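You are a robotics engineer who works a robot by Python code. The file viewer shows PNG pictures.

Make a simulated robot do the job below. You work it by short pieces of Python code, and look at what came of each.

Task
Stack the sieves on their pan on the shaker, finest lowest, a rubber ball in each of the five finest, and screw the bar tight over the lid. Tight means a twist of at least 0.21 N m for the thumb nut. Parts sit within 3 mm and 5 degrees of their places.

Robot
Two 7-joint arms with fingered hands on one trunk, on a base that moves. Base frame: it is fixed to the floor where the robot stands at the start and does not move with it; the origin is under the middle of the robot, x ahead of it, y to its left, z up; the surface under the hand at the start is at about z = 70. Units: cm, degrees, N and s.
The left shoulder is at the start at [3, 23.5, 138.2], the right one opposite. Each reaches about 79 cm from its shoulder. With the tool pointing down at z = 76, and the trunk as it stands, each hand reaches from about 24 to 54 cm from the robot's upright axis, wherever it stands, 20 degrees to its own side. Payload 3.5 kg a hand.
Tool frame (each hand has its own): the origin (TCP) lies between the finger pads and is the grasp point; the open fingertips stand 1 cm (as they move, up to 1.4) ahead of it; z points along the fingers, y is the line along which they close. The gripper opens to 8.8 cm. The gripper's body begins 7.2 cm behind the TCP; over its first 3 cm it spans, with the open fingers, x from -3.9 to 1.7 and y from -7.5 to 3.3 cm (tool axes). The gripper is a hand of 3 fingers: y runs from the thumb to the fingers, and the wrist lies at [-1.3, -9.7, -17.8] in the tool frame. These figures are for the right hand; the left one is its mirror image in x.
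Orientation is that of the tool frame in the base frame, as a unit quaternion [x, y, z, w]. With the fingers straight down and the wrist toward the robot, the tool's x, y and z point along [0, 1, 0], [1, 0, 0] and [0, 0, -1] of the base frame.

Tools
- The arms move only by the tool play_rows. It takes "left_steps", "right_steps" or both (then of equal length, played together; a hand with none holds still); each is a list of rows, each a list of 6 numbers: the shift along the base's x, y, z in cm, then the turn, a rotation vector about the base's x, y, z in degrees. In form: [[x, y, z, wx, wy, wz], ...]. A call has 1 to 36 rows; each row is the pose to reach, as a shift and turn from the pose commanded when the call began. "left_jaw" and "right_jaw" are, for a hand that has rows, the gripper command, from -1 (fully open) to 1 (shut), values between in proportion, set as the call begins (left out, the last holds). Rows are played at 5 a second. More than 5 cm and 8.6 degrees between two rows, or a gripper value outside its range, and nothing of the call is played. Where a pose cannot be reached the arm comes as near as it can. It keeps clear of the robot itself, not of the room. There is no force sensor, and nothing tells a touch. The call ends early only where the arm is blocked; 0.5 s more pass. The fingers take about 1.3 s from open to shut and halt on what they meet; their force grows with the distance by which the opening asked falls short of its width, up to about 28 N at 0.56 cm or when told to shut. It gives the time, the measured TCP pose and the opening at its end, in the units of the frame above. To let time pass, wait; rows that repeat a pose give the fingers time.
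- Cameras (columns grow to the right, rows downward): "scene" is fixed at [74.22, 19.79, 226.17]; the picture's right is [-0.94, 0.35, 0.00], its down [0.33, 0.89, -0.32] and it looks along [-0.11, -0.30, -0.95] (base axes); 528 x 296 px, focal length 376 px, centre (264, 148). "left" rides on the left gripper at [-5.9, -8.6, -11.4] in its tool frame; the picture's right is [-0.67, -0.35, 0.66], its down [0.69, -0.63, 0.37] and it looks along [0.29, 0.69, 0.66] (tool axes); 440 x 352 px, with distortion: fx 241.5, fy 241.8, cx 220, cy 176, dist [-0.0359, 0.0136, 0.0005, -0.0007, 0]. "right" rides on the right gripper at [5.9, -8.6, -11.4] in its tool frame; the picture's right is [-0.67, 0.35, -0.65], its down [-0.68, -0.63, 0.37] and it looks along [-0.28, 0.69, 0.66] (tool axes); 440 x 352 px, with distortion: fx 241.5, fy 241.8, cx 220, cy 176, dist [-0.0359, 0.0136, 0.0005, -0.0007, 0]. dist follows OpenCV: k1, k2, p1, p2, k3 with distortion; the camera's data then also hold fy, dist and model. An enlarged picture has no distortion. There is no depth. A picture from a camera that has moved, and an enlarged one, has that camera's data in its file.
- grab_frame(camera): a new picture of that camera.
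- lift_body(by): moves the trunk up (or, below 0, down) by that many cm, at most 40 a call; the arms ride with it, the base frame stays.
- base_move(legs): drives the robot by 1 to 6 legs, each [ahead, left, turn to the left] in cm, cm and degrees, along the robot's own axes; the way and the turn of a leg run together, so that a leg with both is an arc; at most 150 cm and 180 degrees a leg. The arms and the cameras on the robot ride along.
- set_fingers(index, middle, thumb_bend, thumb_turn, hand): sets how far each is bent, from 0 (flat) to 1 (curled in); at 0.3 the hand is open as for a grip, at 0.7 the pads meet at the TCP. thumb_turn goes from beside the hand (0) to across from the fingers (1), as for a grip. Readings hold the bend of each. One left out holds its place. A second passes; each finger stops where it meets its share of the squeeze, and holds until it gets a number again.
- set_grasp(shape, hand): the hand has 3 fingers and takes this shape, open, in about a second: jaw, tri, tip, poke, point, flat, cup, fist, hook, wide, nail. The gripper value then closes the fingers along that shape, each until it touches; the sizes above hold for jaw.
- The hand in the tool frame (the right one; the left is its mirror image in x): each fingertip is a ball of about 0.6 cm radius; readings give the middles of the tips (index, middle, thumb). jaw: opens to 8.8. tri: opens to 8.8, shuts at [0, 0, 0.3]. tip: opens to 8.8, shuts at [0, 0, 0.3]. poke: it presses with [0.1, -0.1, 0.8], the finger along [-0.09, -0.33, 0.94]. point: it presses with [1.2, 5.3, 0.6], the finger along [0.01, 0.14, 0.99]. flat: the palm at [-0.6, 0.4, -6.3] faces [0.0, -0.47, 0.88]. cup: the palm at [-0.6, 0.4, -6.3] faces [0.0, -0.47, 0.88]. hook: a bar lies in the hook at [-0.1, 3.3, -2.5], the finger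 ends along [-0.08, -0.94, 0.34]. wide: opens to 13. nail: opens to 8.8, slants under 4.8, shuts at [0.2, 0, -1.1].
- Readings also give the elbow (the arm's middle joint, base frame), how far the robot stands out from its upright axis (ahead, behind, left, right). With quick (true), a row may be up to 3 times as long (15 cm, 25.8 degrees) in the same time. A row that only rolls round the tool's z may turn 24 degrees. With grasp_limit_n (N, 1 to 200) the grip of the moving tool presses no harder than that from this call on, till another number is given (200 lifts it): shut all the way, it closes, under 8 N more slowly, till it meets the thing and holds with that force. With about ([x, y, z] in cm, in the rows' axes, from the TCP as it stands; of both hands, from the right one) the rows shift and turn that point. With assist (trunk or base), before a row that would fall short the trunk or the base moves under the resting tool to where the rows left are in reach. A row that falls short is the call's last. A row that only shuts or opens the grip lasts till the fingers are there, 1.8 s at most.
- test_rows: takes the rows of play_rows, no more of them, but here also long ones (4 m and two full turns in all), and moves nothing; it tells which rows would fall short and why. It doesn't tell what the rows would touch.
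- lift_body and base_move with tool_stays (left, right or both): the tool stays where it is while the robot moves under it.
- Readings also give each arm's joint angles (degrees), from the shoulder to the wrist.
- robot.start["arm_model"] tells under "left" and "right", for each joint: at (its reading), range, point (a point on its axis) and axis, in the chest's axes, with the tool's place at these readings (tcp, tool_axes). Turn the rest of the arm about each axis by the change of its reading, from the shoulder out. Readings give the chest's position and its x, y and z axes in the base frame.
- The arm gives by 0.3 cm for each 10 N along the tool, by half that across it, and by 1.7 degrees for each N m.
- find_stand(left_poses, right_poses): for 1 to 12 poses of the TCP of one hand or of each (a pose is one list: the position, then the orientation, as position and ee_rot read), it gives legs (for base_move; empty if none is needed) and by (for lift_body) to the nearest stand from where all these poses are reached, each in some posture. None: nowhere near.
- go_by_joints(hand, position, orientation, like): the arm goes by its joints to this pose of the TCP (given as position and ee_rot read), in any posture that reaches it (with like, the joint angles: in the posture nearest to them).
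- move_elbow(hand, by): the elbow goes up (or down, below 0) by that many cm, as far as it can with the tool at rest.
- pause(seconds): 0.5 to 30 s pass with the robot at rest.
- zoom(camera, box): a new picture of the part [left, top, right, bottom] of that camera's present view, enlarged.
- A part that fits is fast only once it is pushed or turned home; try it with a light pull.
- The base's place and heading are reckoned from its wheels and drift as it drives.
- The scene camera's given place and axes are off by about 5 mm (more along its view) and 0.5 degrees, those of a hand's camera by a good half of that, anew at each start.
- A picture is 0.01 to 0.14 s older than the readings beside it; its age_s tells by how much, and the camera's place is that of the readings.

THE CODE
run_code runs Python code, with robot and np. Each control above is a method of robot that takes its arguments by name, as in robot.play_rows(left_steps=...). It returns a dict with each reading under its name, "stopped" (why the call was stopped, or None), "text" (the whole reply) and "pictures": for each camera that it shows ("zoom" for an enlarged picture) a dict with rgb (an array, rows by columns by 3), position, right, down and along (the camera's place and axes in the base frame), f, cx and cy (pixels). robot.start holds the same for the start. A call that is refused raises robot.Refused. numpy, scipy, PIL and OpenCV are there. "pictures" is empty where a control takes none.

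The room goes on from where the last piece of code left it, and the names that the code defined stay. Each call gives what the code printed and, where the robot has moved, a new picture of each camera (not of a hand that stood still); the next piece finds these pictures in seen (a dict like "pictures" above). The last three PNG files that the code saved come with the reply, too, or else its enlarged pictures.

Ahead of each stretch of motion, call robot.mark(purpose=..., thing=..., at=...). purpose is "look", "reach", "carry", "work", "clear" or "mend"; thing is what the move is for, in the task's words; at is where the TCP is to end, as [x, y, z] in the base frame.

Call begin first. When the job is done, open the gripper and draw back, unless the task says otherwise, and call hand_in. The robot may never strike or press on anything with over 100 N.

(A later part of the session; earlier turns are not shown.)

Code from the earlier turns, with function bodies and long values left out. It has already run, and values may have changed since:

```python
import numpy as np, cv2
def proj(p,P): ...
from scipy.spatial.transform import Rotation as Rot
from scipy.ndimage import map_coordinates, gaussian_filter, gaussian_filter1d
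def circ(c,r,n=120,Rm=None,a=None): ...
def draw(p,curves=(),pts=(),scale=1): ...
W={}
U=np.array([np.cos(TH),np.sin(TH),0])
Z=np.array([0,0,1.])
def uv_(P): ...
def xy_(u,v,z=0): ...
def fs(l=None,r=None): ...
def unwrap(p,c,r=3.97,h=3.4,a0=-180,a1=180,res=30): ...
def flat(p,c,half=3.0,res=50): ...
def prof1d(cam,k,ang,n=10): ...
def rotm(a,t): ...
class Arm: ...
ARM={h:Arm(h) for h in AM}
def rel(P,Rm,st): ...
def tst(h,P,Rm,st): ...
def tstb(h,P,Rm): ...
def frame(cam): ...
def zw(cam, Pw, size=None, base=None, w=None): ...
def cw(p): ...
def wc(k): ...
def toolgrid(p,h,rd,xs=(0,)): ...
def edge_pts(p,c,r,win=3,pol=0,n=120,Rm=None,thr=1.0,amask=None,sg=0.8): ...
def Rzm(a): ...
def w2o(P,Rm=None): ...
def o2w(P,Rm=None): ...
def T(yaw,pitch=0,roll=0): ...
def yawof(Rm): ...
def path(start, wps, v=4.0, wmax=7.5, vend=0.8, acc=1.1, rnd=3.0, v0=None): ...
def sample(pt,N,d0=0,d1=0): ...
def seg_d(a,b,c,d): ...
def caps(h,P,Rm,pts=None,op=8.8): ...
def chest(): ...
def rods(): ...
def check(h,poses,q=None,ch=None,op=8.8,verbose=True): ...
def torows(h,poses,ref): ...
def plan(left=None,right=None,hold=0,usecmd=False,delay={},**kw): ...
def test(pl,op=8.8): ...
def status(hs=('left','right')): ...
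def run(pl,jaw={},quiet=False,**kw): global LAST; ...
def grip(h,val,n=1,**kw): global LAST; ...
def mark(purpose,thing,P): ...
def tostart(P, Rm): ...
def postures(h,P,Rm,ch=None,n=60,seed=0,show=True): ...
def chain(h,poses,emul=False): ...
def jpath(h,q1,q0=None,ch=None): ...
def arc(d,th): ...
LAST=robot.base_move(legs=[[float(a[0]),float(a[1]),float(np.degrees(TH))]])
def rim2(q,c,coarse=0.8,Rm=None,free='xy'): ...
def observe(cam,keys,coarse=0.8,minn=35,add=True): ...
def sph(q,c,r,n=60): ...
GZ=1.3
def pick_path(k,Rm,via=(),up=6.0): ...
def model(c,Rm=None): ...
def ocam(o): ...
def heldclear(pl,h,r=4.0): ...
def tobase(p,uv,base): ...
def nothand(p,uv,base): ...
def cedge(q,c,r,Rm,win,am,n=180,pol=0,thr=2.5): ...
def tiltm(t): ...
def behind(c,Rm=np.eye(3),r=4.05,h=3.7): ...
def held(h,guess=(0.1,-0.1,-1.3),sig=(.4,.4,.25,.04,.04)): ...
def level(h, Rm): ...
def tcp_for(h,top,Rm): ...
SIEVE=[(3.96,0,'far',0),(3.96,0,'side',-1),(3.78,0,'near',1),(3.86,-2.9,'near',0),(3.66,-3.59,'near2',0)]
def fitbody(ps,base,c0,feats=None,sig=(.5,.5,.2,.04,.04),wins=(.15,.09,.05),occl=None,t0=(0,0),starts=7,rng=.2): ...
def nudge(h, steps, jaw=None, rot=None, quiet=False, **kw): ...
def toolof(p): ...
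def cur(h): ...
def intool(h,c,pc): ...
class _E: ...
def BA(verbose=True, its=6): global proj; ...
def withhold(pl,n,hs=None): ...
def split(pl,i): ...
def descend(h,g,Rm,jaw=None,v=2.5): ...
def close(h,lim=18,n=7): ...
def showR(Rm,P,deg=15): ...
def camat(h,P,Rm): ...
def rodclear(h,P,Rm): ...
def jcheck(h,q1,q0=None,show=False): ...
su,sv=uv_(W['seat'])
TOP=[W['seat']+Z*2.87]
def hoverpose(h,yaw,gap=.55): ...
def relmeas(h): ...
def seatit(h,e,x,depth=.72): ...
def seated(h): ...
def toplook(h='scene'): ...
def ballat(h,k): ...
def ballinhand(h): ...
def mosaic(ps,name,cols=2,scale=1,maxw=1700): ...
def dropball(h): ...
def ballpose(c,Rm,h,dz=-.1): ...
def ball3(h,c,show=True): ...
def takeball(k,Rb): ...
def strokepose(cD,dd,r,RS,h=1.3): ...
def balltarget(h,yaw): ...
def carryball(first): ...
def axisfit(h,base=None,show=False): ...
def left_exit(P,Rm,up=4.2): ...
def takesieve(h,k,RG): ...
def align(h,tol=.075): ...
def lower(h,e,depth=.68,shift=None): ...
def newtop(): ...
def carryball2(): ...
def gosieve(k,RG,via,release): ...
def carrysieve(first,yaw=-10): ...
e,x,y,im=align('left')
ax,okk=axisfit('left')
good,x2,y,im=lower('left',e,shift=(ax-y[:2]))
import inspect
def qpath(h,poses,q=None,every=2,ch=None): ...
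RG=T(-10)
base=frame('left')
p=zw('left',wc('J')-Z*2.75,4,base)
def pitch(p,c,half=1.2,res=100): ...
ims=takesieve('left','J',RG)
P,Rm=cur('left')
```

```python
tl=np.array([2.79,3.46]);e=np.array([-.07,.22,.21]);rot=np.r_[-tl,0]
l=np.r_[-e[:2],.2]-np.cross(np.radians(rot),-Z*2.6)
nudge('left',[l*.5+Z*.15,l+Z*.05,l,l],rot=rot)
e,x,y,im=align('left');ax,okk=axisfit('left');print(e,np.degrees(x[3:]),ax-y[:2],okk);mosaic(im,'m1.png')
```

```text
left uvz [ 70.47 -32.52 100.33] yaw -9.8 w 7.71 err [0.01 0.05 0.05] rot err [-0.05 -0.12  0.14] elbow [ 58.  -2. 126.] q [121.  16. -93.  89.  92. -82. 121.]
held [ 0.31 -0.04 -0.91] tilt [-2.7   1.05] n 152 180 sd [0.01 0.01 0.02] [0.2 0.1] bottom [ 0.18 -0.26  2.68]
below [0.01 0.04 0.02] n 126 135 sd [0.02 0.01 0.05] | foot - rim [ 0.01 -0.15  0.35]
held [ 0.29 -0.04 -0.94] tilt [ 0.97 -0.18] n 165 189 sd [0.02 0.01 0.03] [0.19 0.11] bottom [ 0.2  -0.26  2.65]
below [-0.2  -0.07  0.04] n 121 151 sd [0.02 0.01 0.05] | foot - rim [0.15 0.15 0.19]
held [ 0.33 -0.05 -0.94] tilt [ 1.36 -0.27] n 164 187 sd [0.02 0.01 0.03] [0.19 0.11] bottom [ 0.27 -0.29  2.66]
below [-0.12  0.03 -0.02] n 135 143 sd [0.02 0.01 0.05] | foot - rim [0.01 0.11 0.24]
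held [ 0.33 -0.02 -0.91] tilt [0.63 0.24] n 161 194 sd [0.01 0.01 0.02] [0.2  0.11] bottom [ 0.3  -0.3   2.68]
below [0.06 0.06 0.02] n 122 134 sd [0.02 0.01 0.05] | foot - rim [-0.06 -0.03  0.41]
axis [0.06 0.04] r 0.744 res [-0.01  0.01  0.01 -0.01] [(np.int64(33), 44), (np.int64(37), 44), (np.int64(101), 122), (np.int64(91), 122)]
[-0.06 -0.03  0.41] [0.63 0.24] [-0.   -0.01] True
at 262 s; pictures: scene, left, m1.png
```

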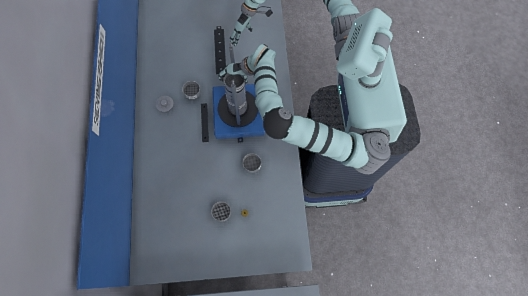

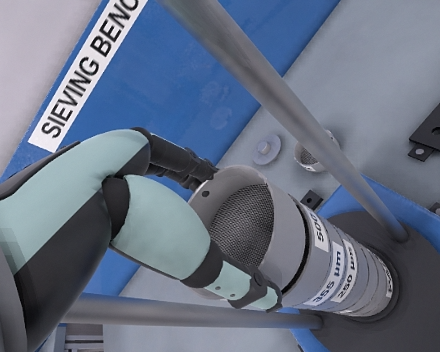

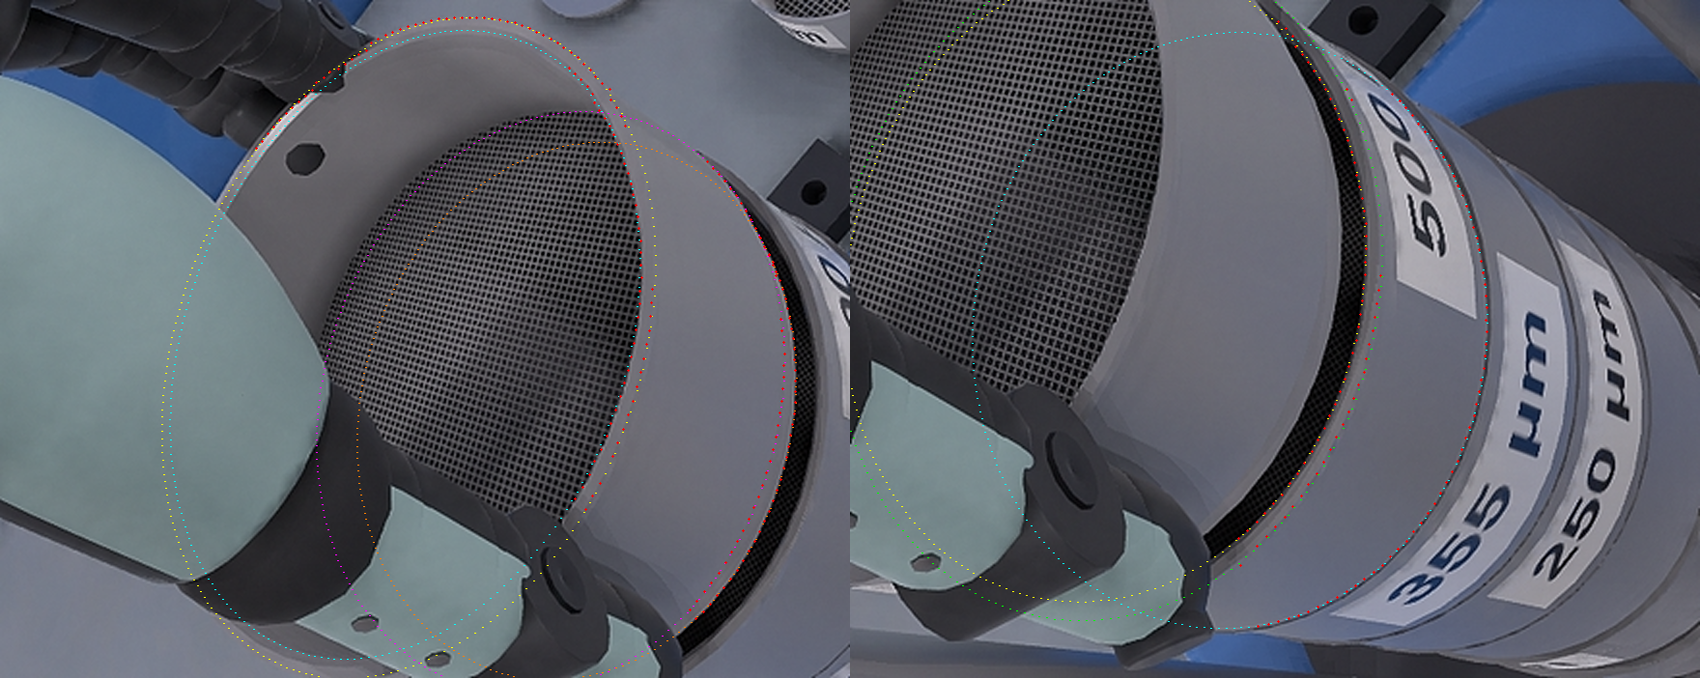

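```python
good,x2,y,im=lower('left',e,shift=(ax-y[:2]))
print(good,x2,y);mosaic(im,'m1.png')
```

```text
left uvz [ 70.32 -32.7   99.19] yaw -9.9 w 7.87 err [-0.02  0.07 -0.  ] rot err [ 0.04 -0.16  0.16] elbow [ 57.  -2. 125.] q [120.  14. -94.  88.  92. -83. 121.]
held [ 0.33  0.   -0.75] tilt [-1.04  0.28] n 138 175 sd [0.02 0.01 0.03] [0.21 0.12] bottom [ 0.21 -0.23  2.84]
top - below [ 0.06 -0.12  2.68] foot [ 0.04 -0.19 -0.92] 87 89 abs [-0.05 -0.1   2.68]
NOT SEATED
axis [-0.06  0.03] r 0.748 res [-0.02  0.01  0.02 -0.02] [(np.int64(21), 38), (np.int64(32), 38), (np.int64(106), 117), (np.int64(60), 117)]
off axis: this [ 0.04 -0.12] below [-0.05 -0.02]
False [ 59.38 -49.68  99.95  -0.02   0.  ] [ 59.32 -49.56  97.27   0.     0.  ]
at 263 s; pictures: scene, left, m1.png
```

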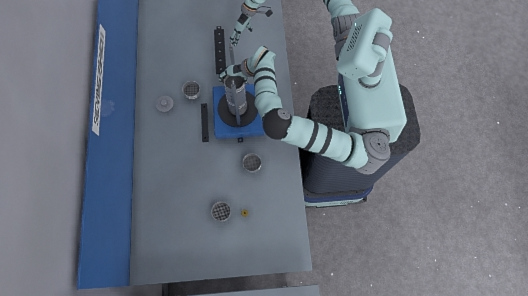

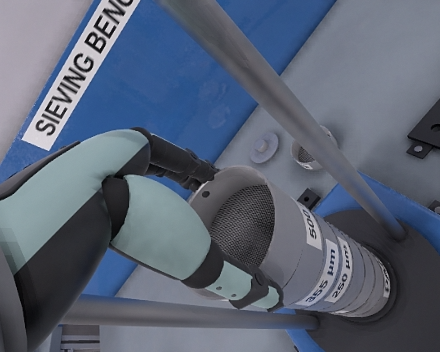

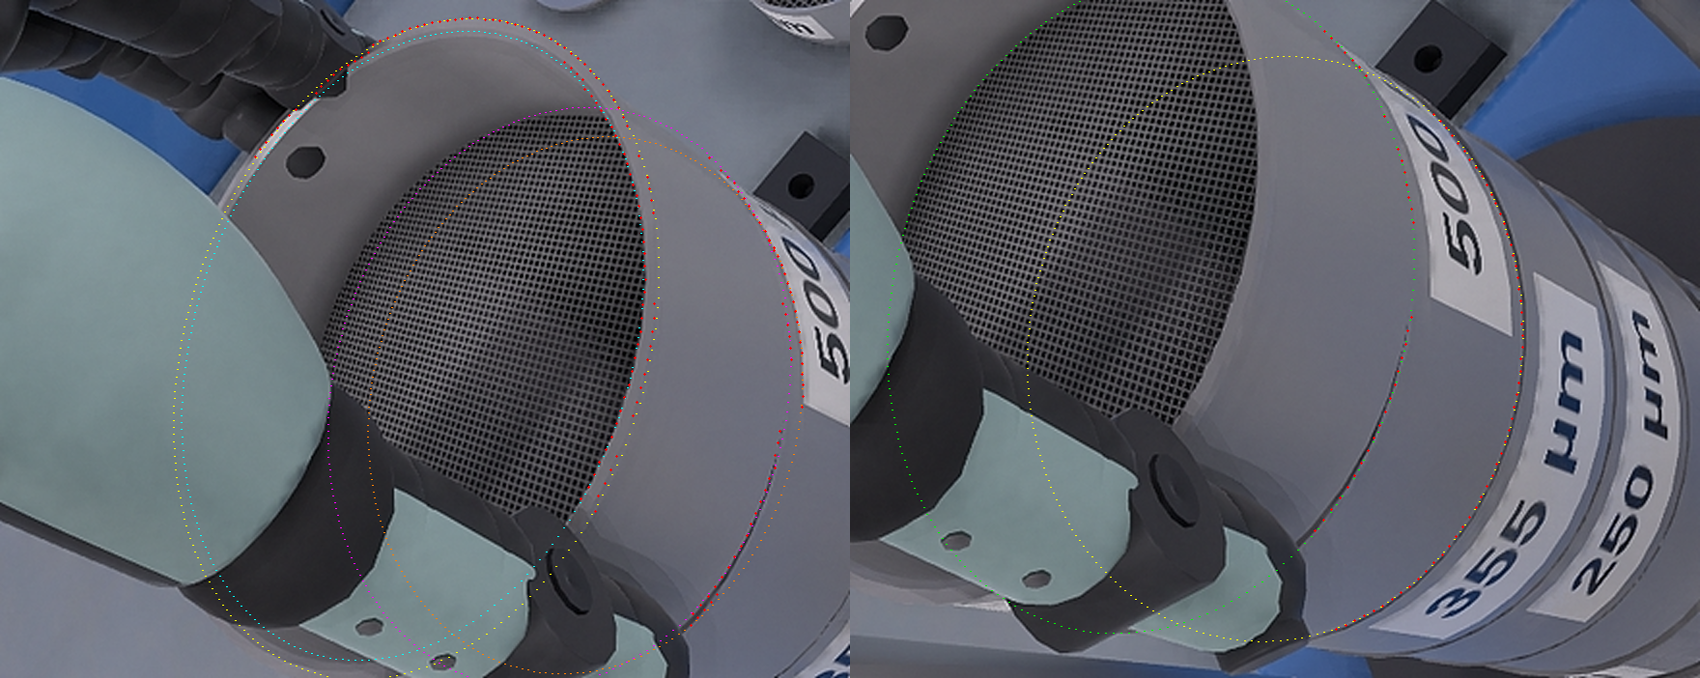

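```python
print(SIEVE)
base=frame('left');c=TOP[-1]+Z*2.9;p=zw('left',c-Z*1,10.5,base)
xx,inf=fitbody([p],base,c,[(3.96,0,'all',0),(3.78,0,'near',1),(3.7,-2.75,'far',0)],sig=(.3,.3,.25,.05,.05),starts=5,rng=.1)
print(xx[:3]-c,np.degrees(xx[3:]),inf['n'],inf['of'],inf['sd']);mosaic(inf['ims'],'m1.png')
p=zw('right',c-Z*2,12)
```

```text
[(3.96, 0, 'far', 0), (3.96, 0, 'side', -1), (3.78, 0, 'near', 1), (3.86, -2.9, 'near', 0), (3.66, -3.59, 'near2', 0)]
[ 0.32 -0.18 -0.42] [ 1.57 -0.99] 125 152 [0.05 0.01 0.05 0.   0.  ]
at 263 s; pictures: m1.png
```

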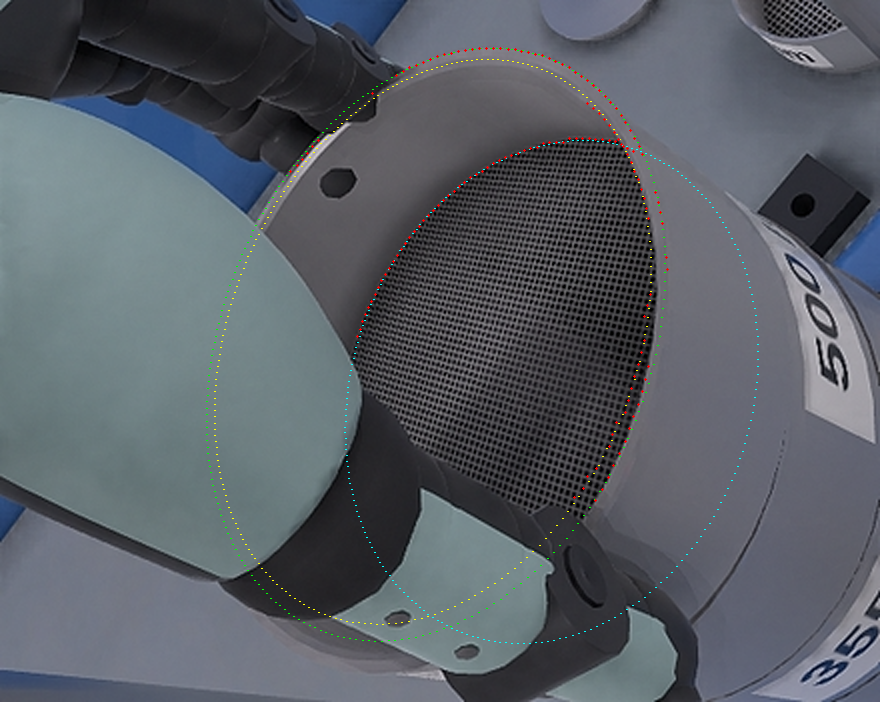

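```python
base=frame('left');c=TOP[-1]+Z*2.9;p=zw('left',c-Z*1,11,base)
xx,inf=fitbody([p],base,c,SIEVE[:3],sig=(.2,.2,.15,.03,.03),starts=5,rng=.1)
print(xx[:3]-c,np.degrees(xx[3:]),inf['n'],inf['of'],inf['sd'])
q=cw(p);im2=draw(q,[circ(c,3.96,240),circ(c,3.78,240),circ(c-Z*2.9,3.96,240),circ(c-Z*5.8,3.96,240)],np.zeros((0,2)),scale=2)
mosaic(inf['ims']+[im2],'m1.png')
```

```text
[-0.11 -0.09 -0.14] [-0.46  0.28] 96 113 [0.09 0.02 0.1  0.01 0.01]
at 263 s; pictures: m1.png
```

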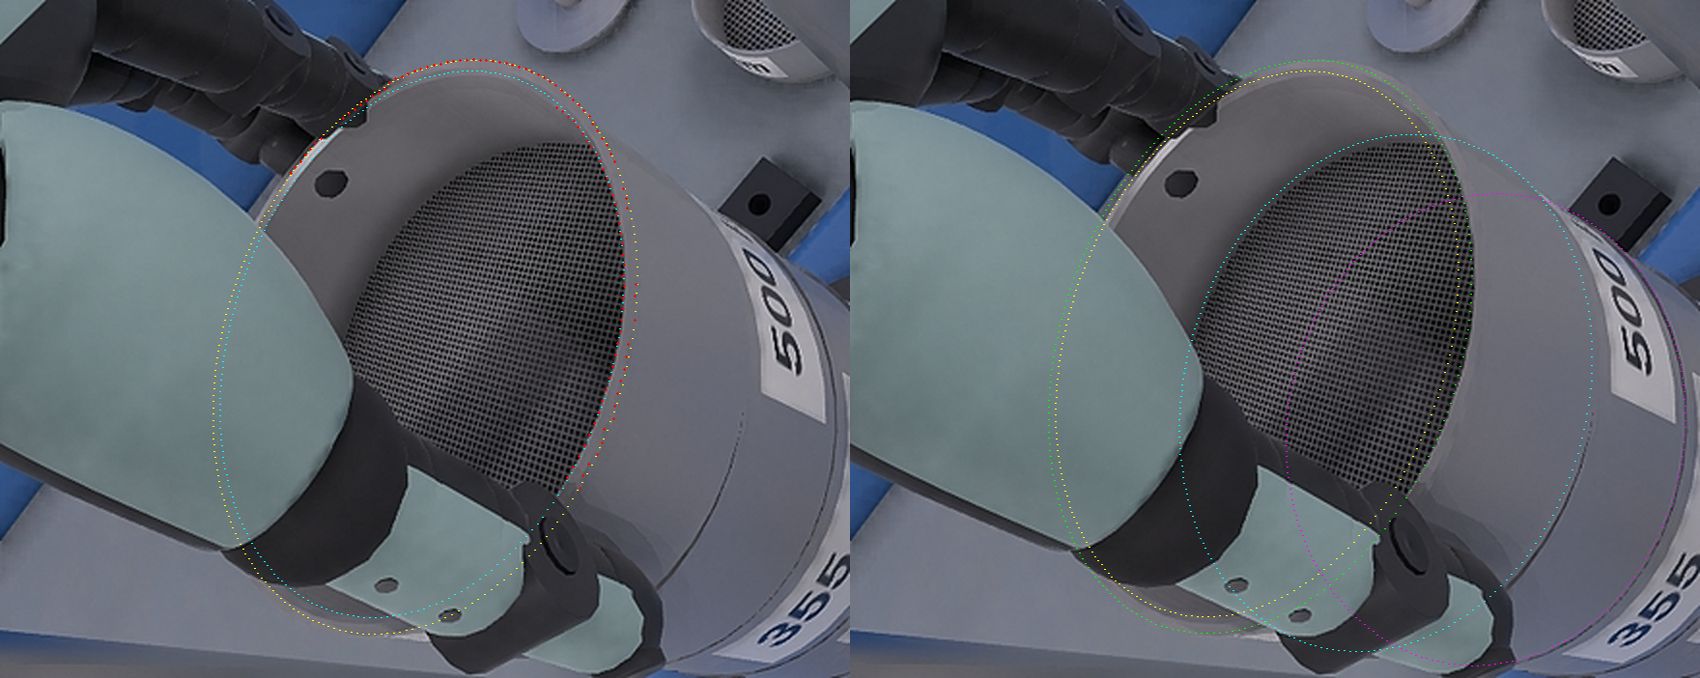

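```python
newtop()
RG=T(-28)
P,Rm=cur('left');g=wc('D')-Z*GZ
w=[(P+Z*3.8,Rm),(xy_(60,sv+1,P[2]+3.8),T(-14)),(xy_(60,-19,P[2]),T(-24)),(xy_(65,-9,86),RG),(g+Z*7.5,RG),(g+Z*4.5,RG)]
pl=plan(left=w,rnd=2.5,v=4.2);test(pl);Q=qpath('left',pl[0]['left'])
```

```text
left ik err 0.03 {'rod': (3.0, 'fing', 'L'), 'low': (8.9, 'palm'), 'stack': (6.3, 'palm')} q [  80.   52. -104.  117.   36.  -57.  104.] elbow [ 56.  22. 111.]
rows 16 arms apart 22.3 ('cam', 'cam')
['every row is in reach']
0 [ 70. -33. 101.] -10 [121.  15. -93.  87.  94. -83. 119.] 0.03
2 [ 66. -32. 103.] -12 [125.  18. -91.  95.  99. -86. 123.] 0.0
4 [ 60. -29. 102.] -15 [128.  23. -90. 110. 100. -86. 131.] 0.0
6 [ 60. -22. 100.] -22 [120.  37. -92. 127.  88. -82. 127.] 0.0
8 [ 62. -16.  95.] -25 [109.  47. -96. 133.  74. -78. 120.] 0.0
10 [ 64. -11.  89.] -27 [  97.   54. -100.  131.   58.  -70.  110.] 0.0
12 [66. -8. 83.] -28 [  88.   55. -103.  124.   45.  -61.  105.] 0.0
14 [66. -7. 78.] -28 [  82.   53. -104.  119.   38.  -58.  104.] 0.0
max step [6. 7. 2. 9. 8. 5. 5.] margin [42. 38. 43. 11. 63. 77. 41.]
at 263 s; pictures: scene
```

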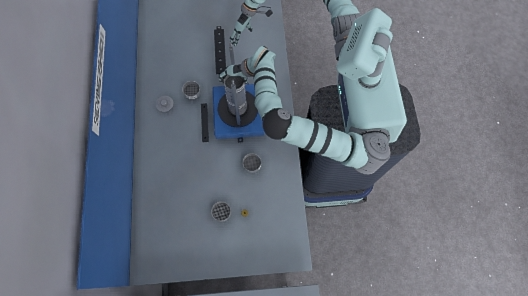

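```python
gosieve('D',RG,[(xy_(65,-9,86),RG)],True)
toplook()
base=frame('left');p=zw('left',wc('D')-Z*2.75,4,base);print('pitch',pitch(p,wc('D')-Z*2.75))
p2=zw('left',wc('D')-Z*1.5,10,base)
```

```text
left ik err 0.02 {'rod': (3.0, 'fing', 'L'), 'low': (8.9, 'palm'), 'stack': (4.7, 'palm')} q [  80.   52. -104.  117.   36.  -57.  104.] elbow [ 56.  22. 111.]
rows 19 arms apart 21.6 ('cam', 'cam')
['every row is in reach']
left uvz [66.01 -7.45 77.39] yaw -28.2 w 8.54 err [-0.21  0.05  0.12] rot err [ 0.03  0.09 -0.17] elbow [ 55.  23. 111.] q [  80.   53. -103.  119.   37.  -59.  104.]
top [-0.11 -0.09  0.  ] 100.16556038212768 tilt [-0.26 -0.05] 224 224
pitch 1.462484107751535
at 270 s; pictures: scene, left, 1426_zoom.png, 1428_zoom.png, 1429_zoom.png
```

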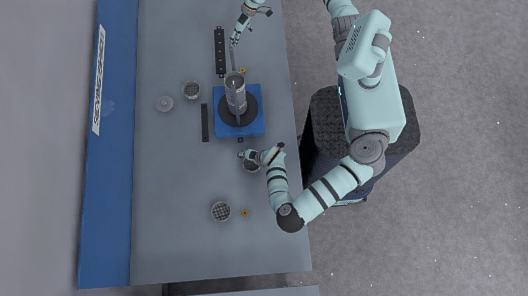

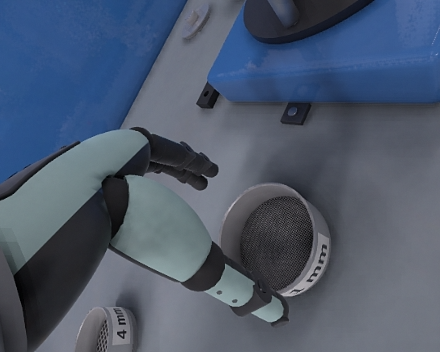

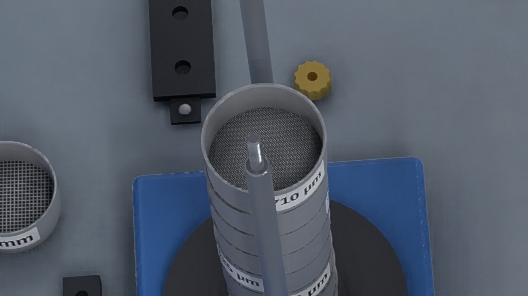

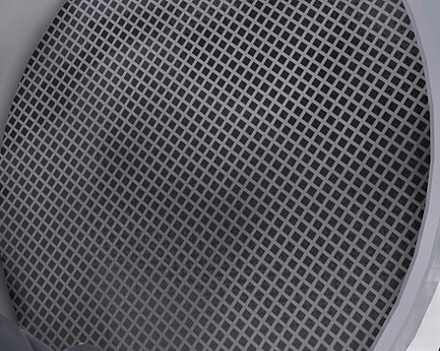

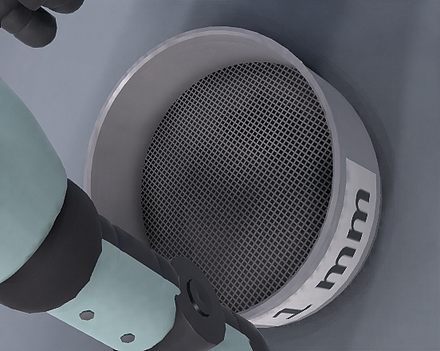

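```python
ims=takesieve('left','D',RG)
def carrysieve2(first,yaw=-10,gap=.65,v=3.6):
    hov,Rh=hoverpose('left',yaw,gap);zc=hov[2]+1.2
    wl=first+[(xy_(60,-19,zc-2.5),T(-22)),(xy_(60,sv+2,zc),T(-13)),(hov-U*3+Z*1,Rh),(hov,Rh)]
    pl=plan(left=wl,vend=.5,v=v,rnd=2.5);ok=test(pl);heldclear(pl,'left');qpath('left',pl[0]['left'],every=0);assert ok
    return pl,hov
P,Rm=cur('left')
pl,hov=carrysieve2([(P+Z*6,Rm),(xy_(65,-9,86),RG)])
mosaic(ims,'m1.png')
```

```text
D [-0.14  0.    0.02] 147 149
left uvz [66.32 -7.66 72.47] yaw -28.2 w 8.54 err [ 0.15 -0.14 -0.22] rot err [ 0.1   0.09 -0.17] elbow [ 55.  21. 107.] q [  75.   48. -104.  111.   30.  -56.  105.]
left width 7.36 [[-0.5, 4.25, 0.31], [1.02, 4.12, 0.29], [-0.03, -4.51, 0.25]] None
held [ 0.17 -0.27 -1.49] tilt [-0.21  0.07] n 175 182 sd [0.01 0.01 0.03] [0.21 0.12] bottom [ 0.15 -0.27  2.11]
left ik err 0.02 {'rod': (2.8, 'fing', 'L'), 'low': (5.8, 'palm'), 'stack': (8.4, 'palm')} q [122.  17. -89.  84. 101. -85. 113.] elbow [ 57.  -2. 126.]
rows 18 arms apart 24.1 ('cam', 'cam')
['every row is in reach']
held to rods 2.6
max step [6. 7. 2. 8. 8. 5. 5.] margin [40. 40. 43. 11. 60. 76. 42.]
at 274 s; pictures: scene, left, m1.png
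```

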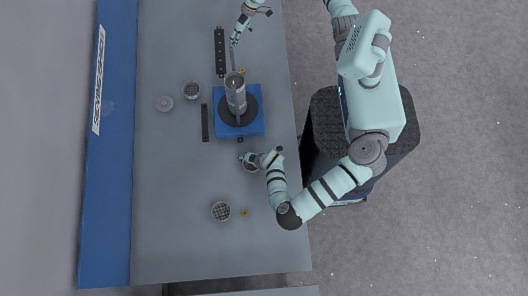

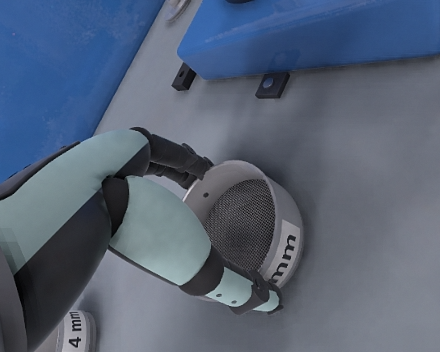

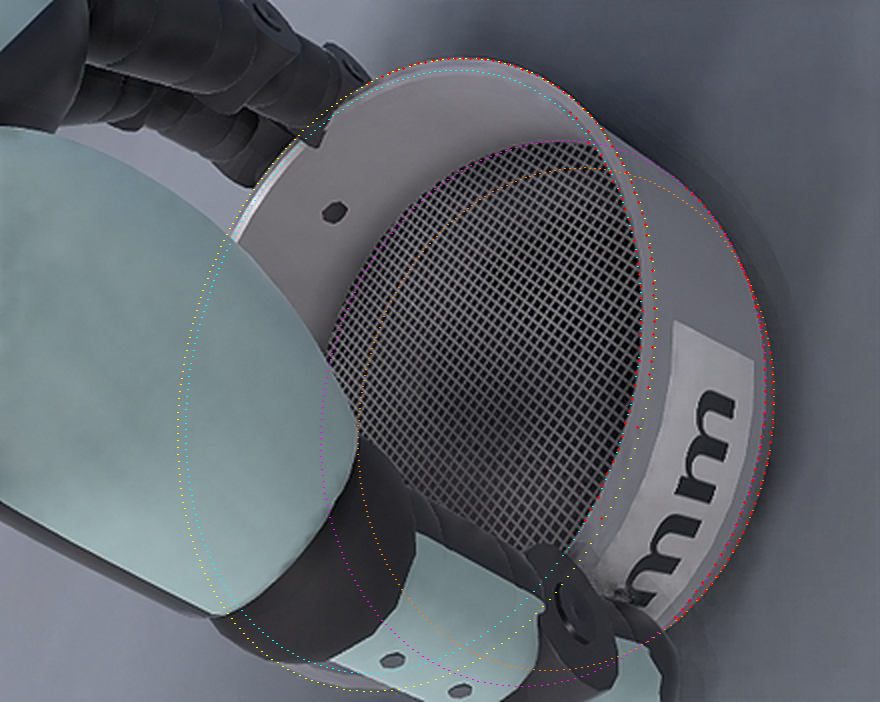

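```python
mark('carry','1 mm sieve',hov-Z*1.3);run(pl)
e,x,y,im=align('left');ax,okk=axisfit('left');print(e,np.degrees(x[3:]),ax-y[:2],okk);mosaic(im,'m1.png')
```

```text
left uvz [ 70.65 -32.36 102.88] yaw -10.2 w 7.3 err [ 0.08  0.09 -0.04] rot err [-0.19  0.12 -0.17] elbow [ 57.  -2. 127.] q [123.  18. -90.  85. 101. -84. 113.]
held [ 0.19 -0.3  -1.43] tilt [-1.64  1.45] n 152 169 sd [0.02 0.01 0.03] [0.2  0.12] bottom [ 0.06 -0.34  2.17]
below [-0.19 -0.02  0.09] n 115 132 sd [0.02 0.01 0.05] | foot - rim [0.16 0.06 0.45]
held [ 0.21 -0.3  -1.43] tilt [-0.06 -0.16] n 150 168 sd [0.02 0.01 0.03] [0.2  0.12] bottom [ 0.07 -0.33  2.17]
below [-0.22 -0.02  0.09] n 116 136 sd [0.02 0.01 0.05] | foot - rim [0.04 0.13 0.48]
held [ 0.23 -0.3  -1.44] tilt [-0.1  -0.13] n 146 162 sd [0.02 0.01 0.03] [0.19 0.12] bottom [ 0.09 -0.34  2.16]
below [-0.24 -0.14  0.07] n 108 125 sd [0.02 0.01 0.05] | foot - rim [-0.01 -0.03  0.47]
axis [-0.04 -0.06] r 0.746 res [-0.01  0.01  0.01 -0.01] [(np.int64(42), 54), (np.int64(19), 54), (np.int64(96), 126), (np.int64(82), 126)]
[-0.01 -0.03  0.47] [-0.1  -0.13] [0.2  0.08] True
at 280 s; pictures: scene, left, m1.png
```

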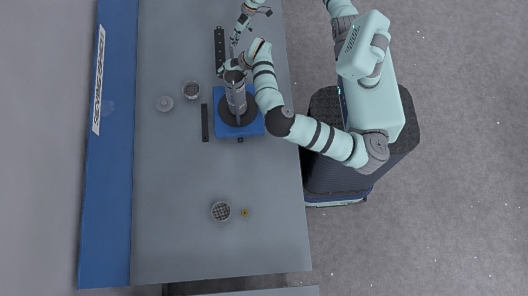

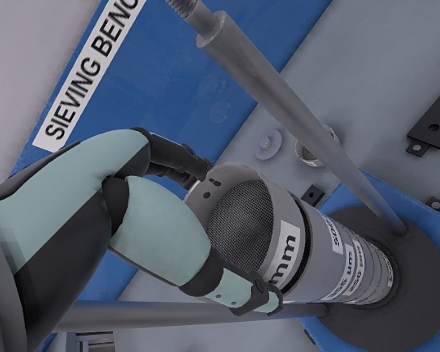

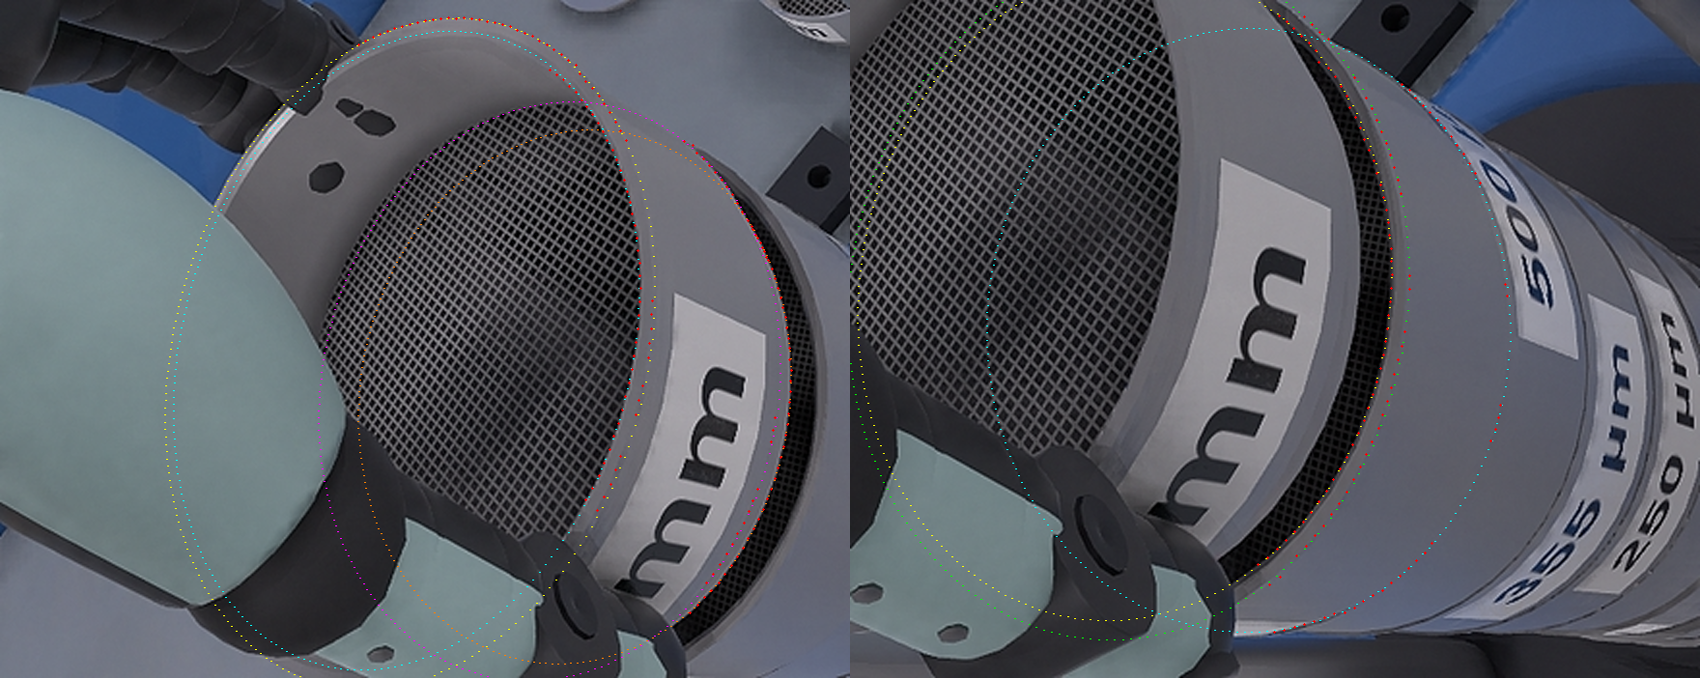

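```python
good,x2,y,im=lower('left',e,shift=(ax-y[:2]))
print(good,x2,y);mosaic(im,'m1.png')
```

```text
left uvz [ 70.65 -32.53 101.6 ] yaw -9.8 w 7.29 err [ 0.09  0.08 -0.16] rot err [-0.2   0.02  0.24] elbow [ 57.  -3. 127.] q [123.  16. -92.  84. 101. -85. 115.]
held [ 0.25 -0.25 -1.36] tilt [-0.52 -0.31] n 156 176 sd [0.02 0.01 0.03] [0.19 0.12] bottom [ 0.09 -0.26  2.23]
top - below [ 0.22 -0.01  2.82] foot [ 0.24 -0.04 -0.78] 106 106 abs [ 0.06 -0.05  2.8 ]
SEATED
axis [-0.04 -0.01] r 0.749 res [-0.02  0.02  0.02 -0.02] [(np.int64(37), 51), (np.int64(36), 51), (np.int64(114), 126), (np.int64(71), 126)]
off axis: this [ 0.1  -0.01] below [-0.11 -0.06]
True [ 59.49 -49.63 102.97  -0.01  -0.01] [ 59.28 -49.62 100.15  -0.     0.  ]
at 281 s; pictures: scene, left, m1.png
```

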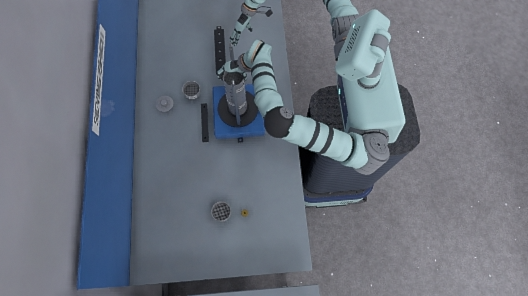

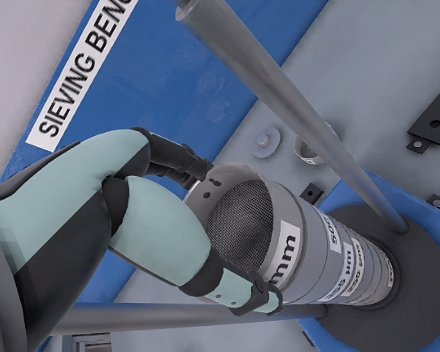

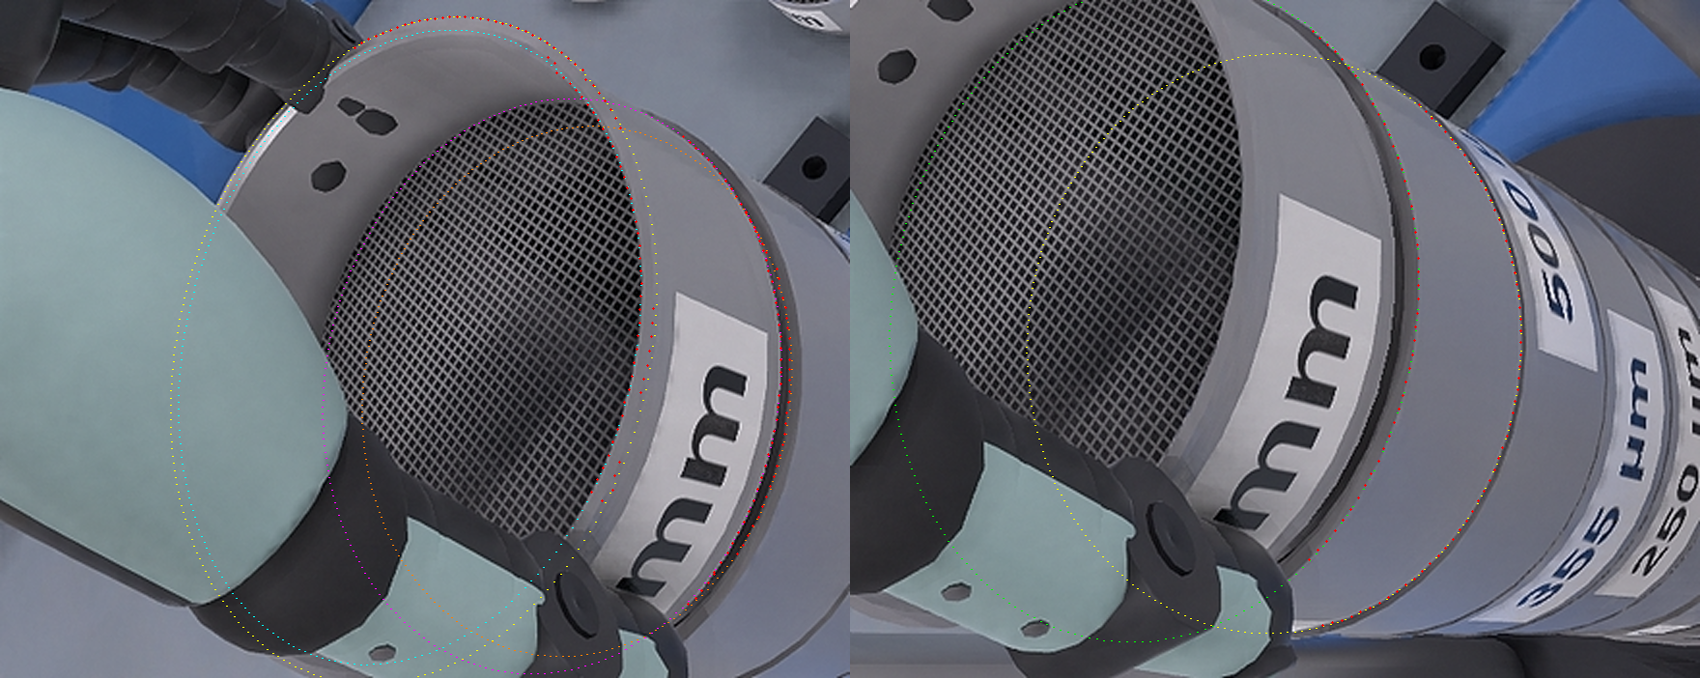

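```python
newtop();print(TOP[-1])
import types
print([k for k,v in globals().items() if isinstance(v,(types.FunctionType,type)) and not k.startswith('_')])
print(LAST['text'])
print({k:v for k,v in robot.start.items() if k not in('pictures','arm_model','text')})
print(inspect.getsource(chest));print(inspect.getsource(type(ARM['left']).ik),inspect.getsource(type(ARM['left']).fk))
```

```text
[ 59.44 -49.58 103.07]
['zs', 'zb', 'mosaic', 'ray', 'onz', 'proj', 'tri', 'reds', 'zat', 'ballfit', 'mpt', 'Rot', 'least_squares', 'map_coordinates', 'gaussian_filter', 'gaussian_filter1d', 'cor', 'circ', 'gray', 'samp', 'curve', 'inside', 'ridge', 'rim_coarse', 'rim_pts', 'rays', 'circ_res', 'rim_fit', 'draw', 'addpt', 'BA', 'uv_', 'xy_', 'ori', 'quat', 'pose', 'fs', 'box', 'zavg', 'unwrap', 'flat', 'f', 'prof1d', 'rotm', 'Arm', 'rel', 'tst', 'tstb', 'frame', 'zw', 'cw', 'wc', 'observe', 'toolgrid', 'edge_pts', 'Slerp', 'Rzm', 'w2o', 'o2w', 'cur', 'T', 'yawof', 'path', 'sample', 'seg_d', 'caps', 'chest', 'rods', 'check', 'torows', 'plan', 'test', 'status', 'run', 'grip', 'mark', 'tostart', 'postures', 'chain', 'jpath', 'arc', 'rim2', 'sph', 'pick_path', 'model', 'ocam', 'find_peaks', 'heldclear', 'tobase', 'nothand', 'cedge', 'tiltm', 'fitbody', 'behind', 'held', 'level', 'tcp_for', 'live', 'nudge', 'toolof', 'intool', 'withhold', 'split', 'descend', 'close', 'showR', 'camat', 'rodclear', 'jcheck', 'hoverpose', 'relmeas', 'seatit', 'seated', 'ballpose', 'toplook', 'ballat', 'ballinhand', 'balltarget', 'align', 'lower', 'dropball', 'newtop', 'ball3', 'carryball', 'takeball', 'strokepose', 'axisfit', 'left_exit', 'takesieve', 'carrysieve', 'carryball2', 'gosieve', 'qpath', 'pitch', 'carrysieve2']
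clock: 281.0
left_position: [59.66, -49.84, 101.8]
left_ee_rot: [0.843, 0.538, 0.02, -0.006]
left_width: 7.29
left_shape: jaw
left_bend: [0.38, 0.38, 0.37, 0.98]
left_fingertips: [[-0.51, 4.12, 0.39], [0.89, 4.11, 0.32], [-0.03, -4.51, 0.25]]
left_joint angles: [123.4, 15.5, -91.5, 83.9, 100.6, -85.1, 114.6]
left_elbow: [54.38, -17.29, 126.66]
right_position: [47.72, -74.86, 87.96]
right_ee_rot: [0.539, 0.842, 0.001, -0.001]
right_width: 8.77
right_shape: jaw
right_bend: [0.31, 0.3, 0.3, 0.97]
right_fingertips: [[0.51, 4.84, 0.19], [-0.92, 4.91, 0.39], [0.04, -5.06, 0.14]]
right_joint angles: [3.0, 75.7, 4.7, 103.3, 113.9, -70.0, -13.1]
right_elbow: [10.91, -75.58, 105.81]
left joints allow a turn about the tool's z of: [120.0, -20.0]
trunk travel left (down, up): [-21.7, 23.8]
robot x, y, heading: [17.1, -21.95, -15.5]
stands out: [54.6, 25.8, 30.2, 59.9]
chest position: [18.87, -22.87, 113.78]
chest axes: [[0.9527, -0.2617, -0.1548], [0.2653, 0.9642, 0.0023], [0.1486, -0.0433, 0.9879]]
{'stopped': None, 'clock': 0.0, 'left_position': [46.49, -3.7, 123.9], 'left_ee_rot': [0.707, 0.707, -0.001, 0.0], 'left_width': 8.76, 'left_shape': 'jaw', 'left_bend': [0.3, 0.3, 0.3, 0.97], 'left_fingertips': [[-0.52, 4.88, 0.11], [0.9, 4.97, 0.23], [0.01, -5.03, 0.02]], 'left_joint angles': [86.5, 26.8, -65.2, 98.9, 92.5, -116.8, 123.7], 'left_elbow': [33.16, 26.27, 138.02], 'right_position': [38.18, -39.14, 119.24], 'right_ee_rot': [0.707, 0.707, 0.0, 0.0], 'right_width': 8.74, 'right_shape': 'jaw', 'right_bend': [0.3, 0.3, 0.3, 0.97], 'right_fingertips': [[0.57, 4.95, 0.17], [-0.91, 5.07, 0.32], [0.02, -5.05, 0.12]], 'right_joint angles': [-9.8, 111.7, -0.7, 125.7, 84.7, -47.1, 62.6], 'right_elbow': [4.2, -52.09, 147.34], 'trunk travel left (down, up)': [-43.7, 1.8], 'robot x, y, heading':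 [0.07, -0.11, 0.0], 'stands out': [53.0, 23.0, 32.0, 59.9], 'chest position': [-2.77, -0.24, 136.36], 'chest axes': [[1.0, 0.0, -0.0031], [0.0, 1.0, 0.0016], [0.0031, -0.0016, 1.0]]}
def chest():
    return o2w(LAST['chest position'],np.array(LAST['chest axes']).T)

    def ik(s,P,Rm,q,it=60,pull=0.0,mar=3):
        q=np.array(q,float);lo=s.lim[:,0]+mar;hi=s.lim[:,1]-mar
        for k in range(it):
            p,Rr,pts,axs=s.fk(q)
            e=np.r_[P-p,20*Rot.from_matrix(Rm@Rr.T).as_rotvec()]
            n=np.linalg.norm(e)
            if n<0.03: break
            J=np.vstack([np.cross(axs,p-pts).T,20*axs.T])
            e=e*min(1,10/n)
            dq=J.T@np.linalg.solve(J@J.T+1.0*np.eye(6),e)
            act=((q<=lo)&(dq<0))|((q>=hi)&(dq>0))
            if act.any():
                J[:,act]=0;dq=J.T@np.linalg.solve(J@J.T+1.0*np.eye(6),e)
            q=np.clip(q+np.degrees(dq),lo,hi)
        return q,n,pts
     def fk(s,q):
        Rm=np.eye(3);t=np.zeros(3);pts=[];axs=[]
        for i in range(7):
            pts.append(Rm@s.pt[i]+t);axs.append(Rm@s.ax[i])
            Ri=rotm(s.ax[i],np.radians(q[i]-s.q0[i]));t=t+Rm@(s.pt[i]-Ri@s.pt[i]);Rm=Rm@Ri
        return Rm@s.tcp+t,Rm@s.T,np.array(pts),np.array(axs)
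at 281 s; pictures: none, as the robot has not moved
```

```python
for h in ARM:
    p,Rr,pts,ax_=ARM[h].fk(np.array([0,0,0,2,0,0,0.]));print(h,np.round(pts,1).tolist(),p,np.linalg.norm(pts[5]-pts[1]),np.linalg.norm(pts[3]-pts[1]),np.linalg.norm(pts[5]-pts[3]),ARM[h].lim.T.tolist())
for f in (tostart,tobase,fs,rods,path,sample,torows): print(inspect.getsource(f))
print({k:np.round(v,2).tolist() for k,v in W.items()})
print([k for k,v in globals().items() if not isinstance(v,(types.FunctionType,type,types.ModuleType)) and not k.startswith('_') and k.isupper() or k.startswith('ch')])
```

```text
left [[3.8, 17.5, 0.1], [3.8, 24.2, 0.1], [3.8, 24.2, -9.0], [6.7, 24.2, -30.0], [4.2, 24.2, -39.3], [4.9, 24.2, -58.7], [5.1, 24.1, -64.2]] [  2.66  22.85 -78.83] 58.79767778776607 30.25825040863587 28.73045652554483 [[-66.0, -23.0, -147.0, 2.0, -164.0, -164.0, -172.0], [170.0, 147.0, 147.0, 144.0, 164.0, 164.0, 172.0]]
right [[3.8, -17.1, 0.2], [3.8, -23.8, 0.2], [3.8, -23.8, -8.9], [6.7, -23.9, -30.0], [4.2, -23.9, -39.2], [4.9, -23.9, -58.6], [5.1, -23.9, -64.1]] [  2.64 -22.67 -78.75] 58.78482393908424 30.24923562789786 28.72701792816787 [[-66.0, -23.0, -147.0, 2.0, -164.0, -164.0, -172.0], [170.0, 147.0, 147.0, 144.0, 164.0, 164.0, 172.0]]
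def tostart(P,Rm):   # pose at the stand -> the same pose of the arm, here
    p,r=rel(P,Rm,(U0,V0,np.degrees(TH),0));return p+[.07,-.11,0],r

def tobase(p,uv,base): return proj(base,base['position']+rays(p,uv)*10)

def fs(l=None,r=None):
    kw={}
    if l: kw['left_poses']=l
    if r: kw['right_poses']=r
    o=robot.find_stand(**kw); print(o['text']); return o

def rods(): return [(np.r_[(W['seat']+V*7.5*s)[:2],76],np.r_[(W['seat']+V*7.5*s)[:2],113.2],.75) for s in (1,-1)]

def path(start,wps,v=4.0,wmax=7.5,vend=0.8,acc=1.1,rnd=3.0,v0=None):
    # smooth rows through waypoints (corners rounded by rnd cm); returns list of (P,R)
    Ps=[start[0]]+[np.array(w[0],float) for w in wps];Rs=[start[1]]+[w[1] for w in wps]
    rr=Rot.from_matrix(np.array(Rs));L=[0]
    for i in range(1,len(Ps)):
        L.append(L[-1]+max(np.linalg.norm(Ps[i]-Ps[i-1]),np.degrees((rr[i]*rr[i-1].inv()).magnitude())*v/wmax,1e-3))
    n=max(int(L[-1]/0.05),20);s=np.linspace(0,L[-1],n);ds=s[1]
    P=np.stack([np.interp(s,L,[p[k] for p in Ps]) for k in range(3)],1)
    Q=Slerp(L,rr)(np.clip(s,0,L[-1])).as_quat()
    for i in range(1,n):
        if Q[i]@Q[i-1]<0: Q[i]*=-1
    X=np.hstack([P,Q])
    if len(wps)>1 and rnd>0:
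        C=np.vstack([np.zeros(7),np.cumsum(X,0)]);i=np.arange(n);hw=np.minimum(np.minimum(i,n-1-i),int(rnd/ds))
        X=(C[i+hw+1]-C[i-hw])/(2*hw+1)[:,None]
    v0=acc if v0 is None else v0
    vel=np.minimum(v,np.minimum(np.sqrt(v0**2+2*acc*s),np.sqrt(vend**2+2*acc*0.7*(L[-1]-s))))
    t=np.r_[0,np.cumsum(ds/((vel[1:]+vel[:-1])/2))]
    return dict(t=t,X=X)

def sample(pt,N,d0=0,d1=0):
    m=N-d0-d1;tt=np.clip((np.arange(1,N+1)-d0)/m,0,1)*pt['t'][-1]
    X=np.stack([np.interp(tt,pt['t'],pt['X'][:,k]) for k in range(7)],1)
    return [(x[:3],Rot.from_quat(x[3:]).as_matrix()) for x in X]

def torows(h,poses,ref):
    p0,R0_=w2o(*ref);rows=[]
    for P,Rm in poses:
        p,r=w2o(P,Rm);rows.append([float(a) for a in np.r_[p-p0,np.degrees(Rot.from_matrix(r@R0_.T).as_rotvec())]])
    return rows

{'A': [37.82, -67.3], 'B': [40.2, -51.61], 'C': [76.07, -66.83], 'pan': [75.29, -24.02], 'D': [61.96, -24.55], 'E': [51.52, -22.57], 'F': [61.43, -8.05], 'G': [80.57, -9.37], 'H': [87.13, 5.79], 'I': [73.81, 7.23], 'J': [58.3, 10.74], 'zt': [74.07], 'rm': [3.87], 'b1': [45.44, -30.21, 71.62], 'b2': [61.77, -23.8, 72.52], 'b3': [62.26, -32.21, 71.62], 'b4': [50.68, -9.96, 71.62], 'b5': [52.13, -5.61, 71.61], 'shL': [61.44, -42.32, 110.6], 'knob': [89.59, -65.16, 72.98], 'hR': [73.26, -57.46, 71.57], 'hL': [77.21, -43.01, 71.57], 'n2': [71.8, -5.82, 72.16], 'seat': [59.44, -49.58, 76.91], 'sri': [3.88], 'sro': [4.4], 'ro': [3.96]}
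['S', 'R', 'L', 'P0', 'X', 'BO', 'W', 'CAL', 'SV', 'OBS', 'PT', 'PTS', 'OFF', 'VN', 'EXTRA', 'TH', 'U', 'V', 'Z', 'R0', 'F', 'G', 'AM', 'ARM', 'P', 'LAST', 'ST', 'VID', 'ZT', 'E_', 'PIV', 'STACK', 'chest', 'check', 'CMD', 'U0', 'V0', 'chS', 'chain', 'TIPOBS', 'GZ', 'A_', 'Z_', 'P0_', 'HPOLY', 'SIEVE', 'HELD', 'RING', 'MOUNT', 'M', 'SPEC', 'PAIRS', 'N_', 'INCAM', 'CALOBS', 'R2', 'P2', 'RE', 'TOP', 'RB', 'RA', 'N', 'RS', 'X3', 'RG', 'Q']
at 281 s; pictures: none, as the robot has not moved
```

```python
def PO(P,Rm):
    p,r=w2o(P,Rm);return [float(a) for a in np.r_[p,Rot.from_matrix(r).as_quat()]]
gC=wc('C')-Z*GZ;gG=wc('G')-Z*GZ;gL=W['knob']-Z*.8;gB=(W['hR']+W['hL'])/2-Z*.3
print(uv_(gC),uv_(gG),uv_(gL),uv_(gB))
print(T(90,0,40),T(90,0,-40))
for name,r,l in [('C',[PO(gC,T(15))],None),('lid roll45',[PO(gL,T(70,0,45))],None),('lid roll-45',[PO(gL,T(70,0,-45))],None),('lid roll30',[PO(gL,T(65,0,30))],None),('lid up',[PO(gL,T(15))],None),('lid pitch15',[PO(gL,T(15,15))],None),('bar L',None,[PO(gB,T(0))]),('bar R',[PO(gB,T(0))],None)]:
    print(name);o=fs(l,r)
```

```text
[ 90.93 -44.55] [80.2  12.08] [103.54 -39.39] [ 85.78 -28.75]
[[-0.74  0.26 -0.62]
 [ 0.2   0.97  0.17]
 [ 0.64  0.   -0.77]] [[-0.74  0.26  0.62]
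 [ 0.2   0.97 -0.17]
 [-0.64  0.   -0.77]]
C
legs: []
by: -20.0
lid roll45
legs: None
by: None
lid roll-45
legs: [[7.5, 0.0, 0.0]]
by: -20.0
lid roll30
legs: [[7.5, -45.0, 0.0], [0.0, 0.0, 90.0]]
by: -20.0
lid up
legs: [[0.0, -7.5, 0.0], [0.0, 0.0, 30.0]]
by: -20.0
lid pitch15
legs: [[7.5, 0.0, 0.0]]
by: -20.0
bar L
legs: [[7.5, 0.0, 0.0]]
by: -20.0
bar R
legs: [[0.0, 0.0, 15.0]]
by: -10.0
at 281 s; pictures: scene
```

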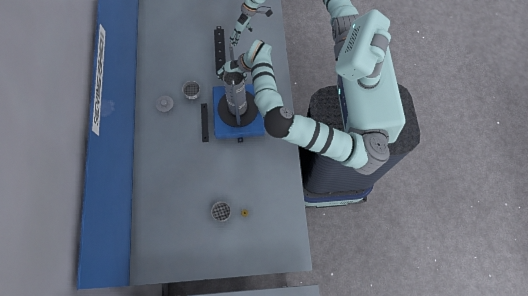

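```python
ref=cur('right')
for u in (86,88,90,92,94,96,98,100,102,104,106):
    t=robot.test_rows(right_steps=torows('right',[(xy_(u,-42,72.7),T(0))],ref))['text']
    print(u,[l for l in t.split('\n') if 'fingertips' not in l])
```

```text
86 ['every row is in reach']
88 ['every row is in reach']
90 ['every row is in reach']
92 ['every row is in reach']
94 ['right hand would fall short: row 1 (row 1: the arm is stretched; short by 0.5 cm and 0.0 degrees; the last pose is in reach with the trunk moved by -10.0 cm; with assist the robot looks for a place from which the rows are in reach)']
96 ['right hand would fall short: row 1 (row 1: the arm is stretched; short by 2.8 cm and 3.0 degrees; the last pose is in reach with the trunk moved by -10.0 cm; with assist the robot looks for a place from which the rows are in reach)']
98 ['right hand would fall short: row 1 (row 1: the arm is stretched; short by 5.0 cm and 5.0 degrees; the last pose is in reach with the trunk moved by -15.0 cm; with assist the robot looks for a place from which the rows are in reach)']
100 ['right hand would fall short: row 1 (row 1: the arm is stretched; short by 7.2 cm and 6.0 degrees; the last pose is in reach with the trunk moved by -15.0 cm; with assist the robot looks for a place from which the rows are in reach)']
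102 ['right hand would fall short: row 1 (row 1: the arm is stretched; short by 9.5 cm and 8.0 degrees; the last pose is in reach with the trunk moved by -20.0 cm; with assist the robot looks for a place from which the rows are in reach)']
104 ['right hand would fall short: row 1 (row 1: the arm is stretched; short by 11.7 cm and 11.0 degrees; the last pose is in reach with the trunk moved by -20.0 cm; with assist the robot looks for a place from which the rows are in reach)']
106 ['right hand would fall short: row 1 (row 1: the arm is stretched; short by 13.9 cm and 12.0 degrees; the last pose is in reach with the trunk moved by -20.0 cm; with assist the robot looks for a place from which the rows are in reach)']
at 281 s; pictures: scene
```

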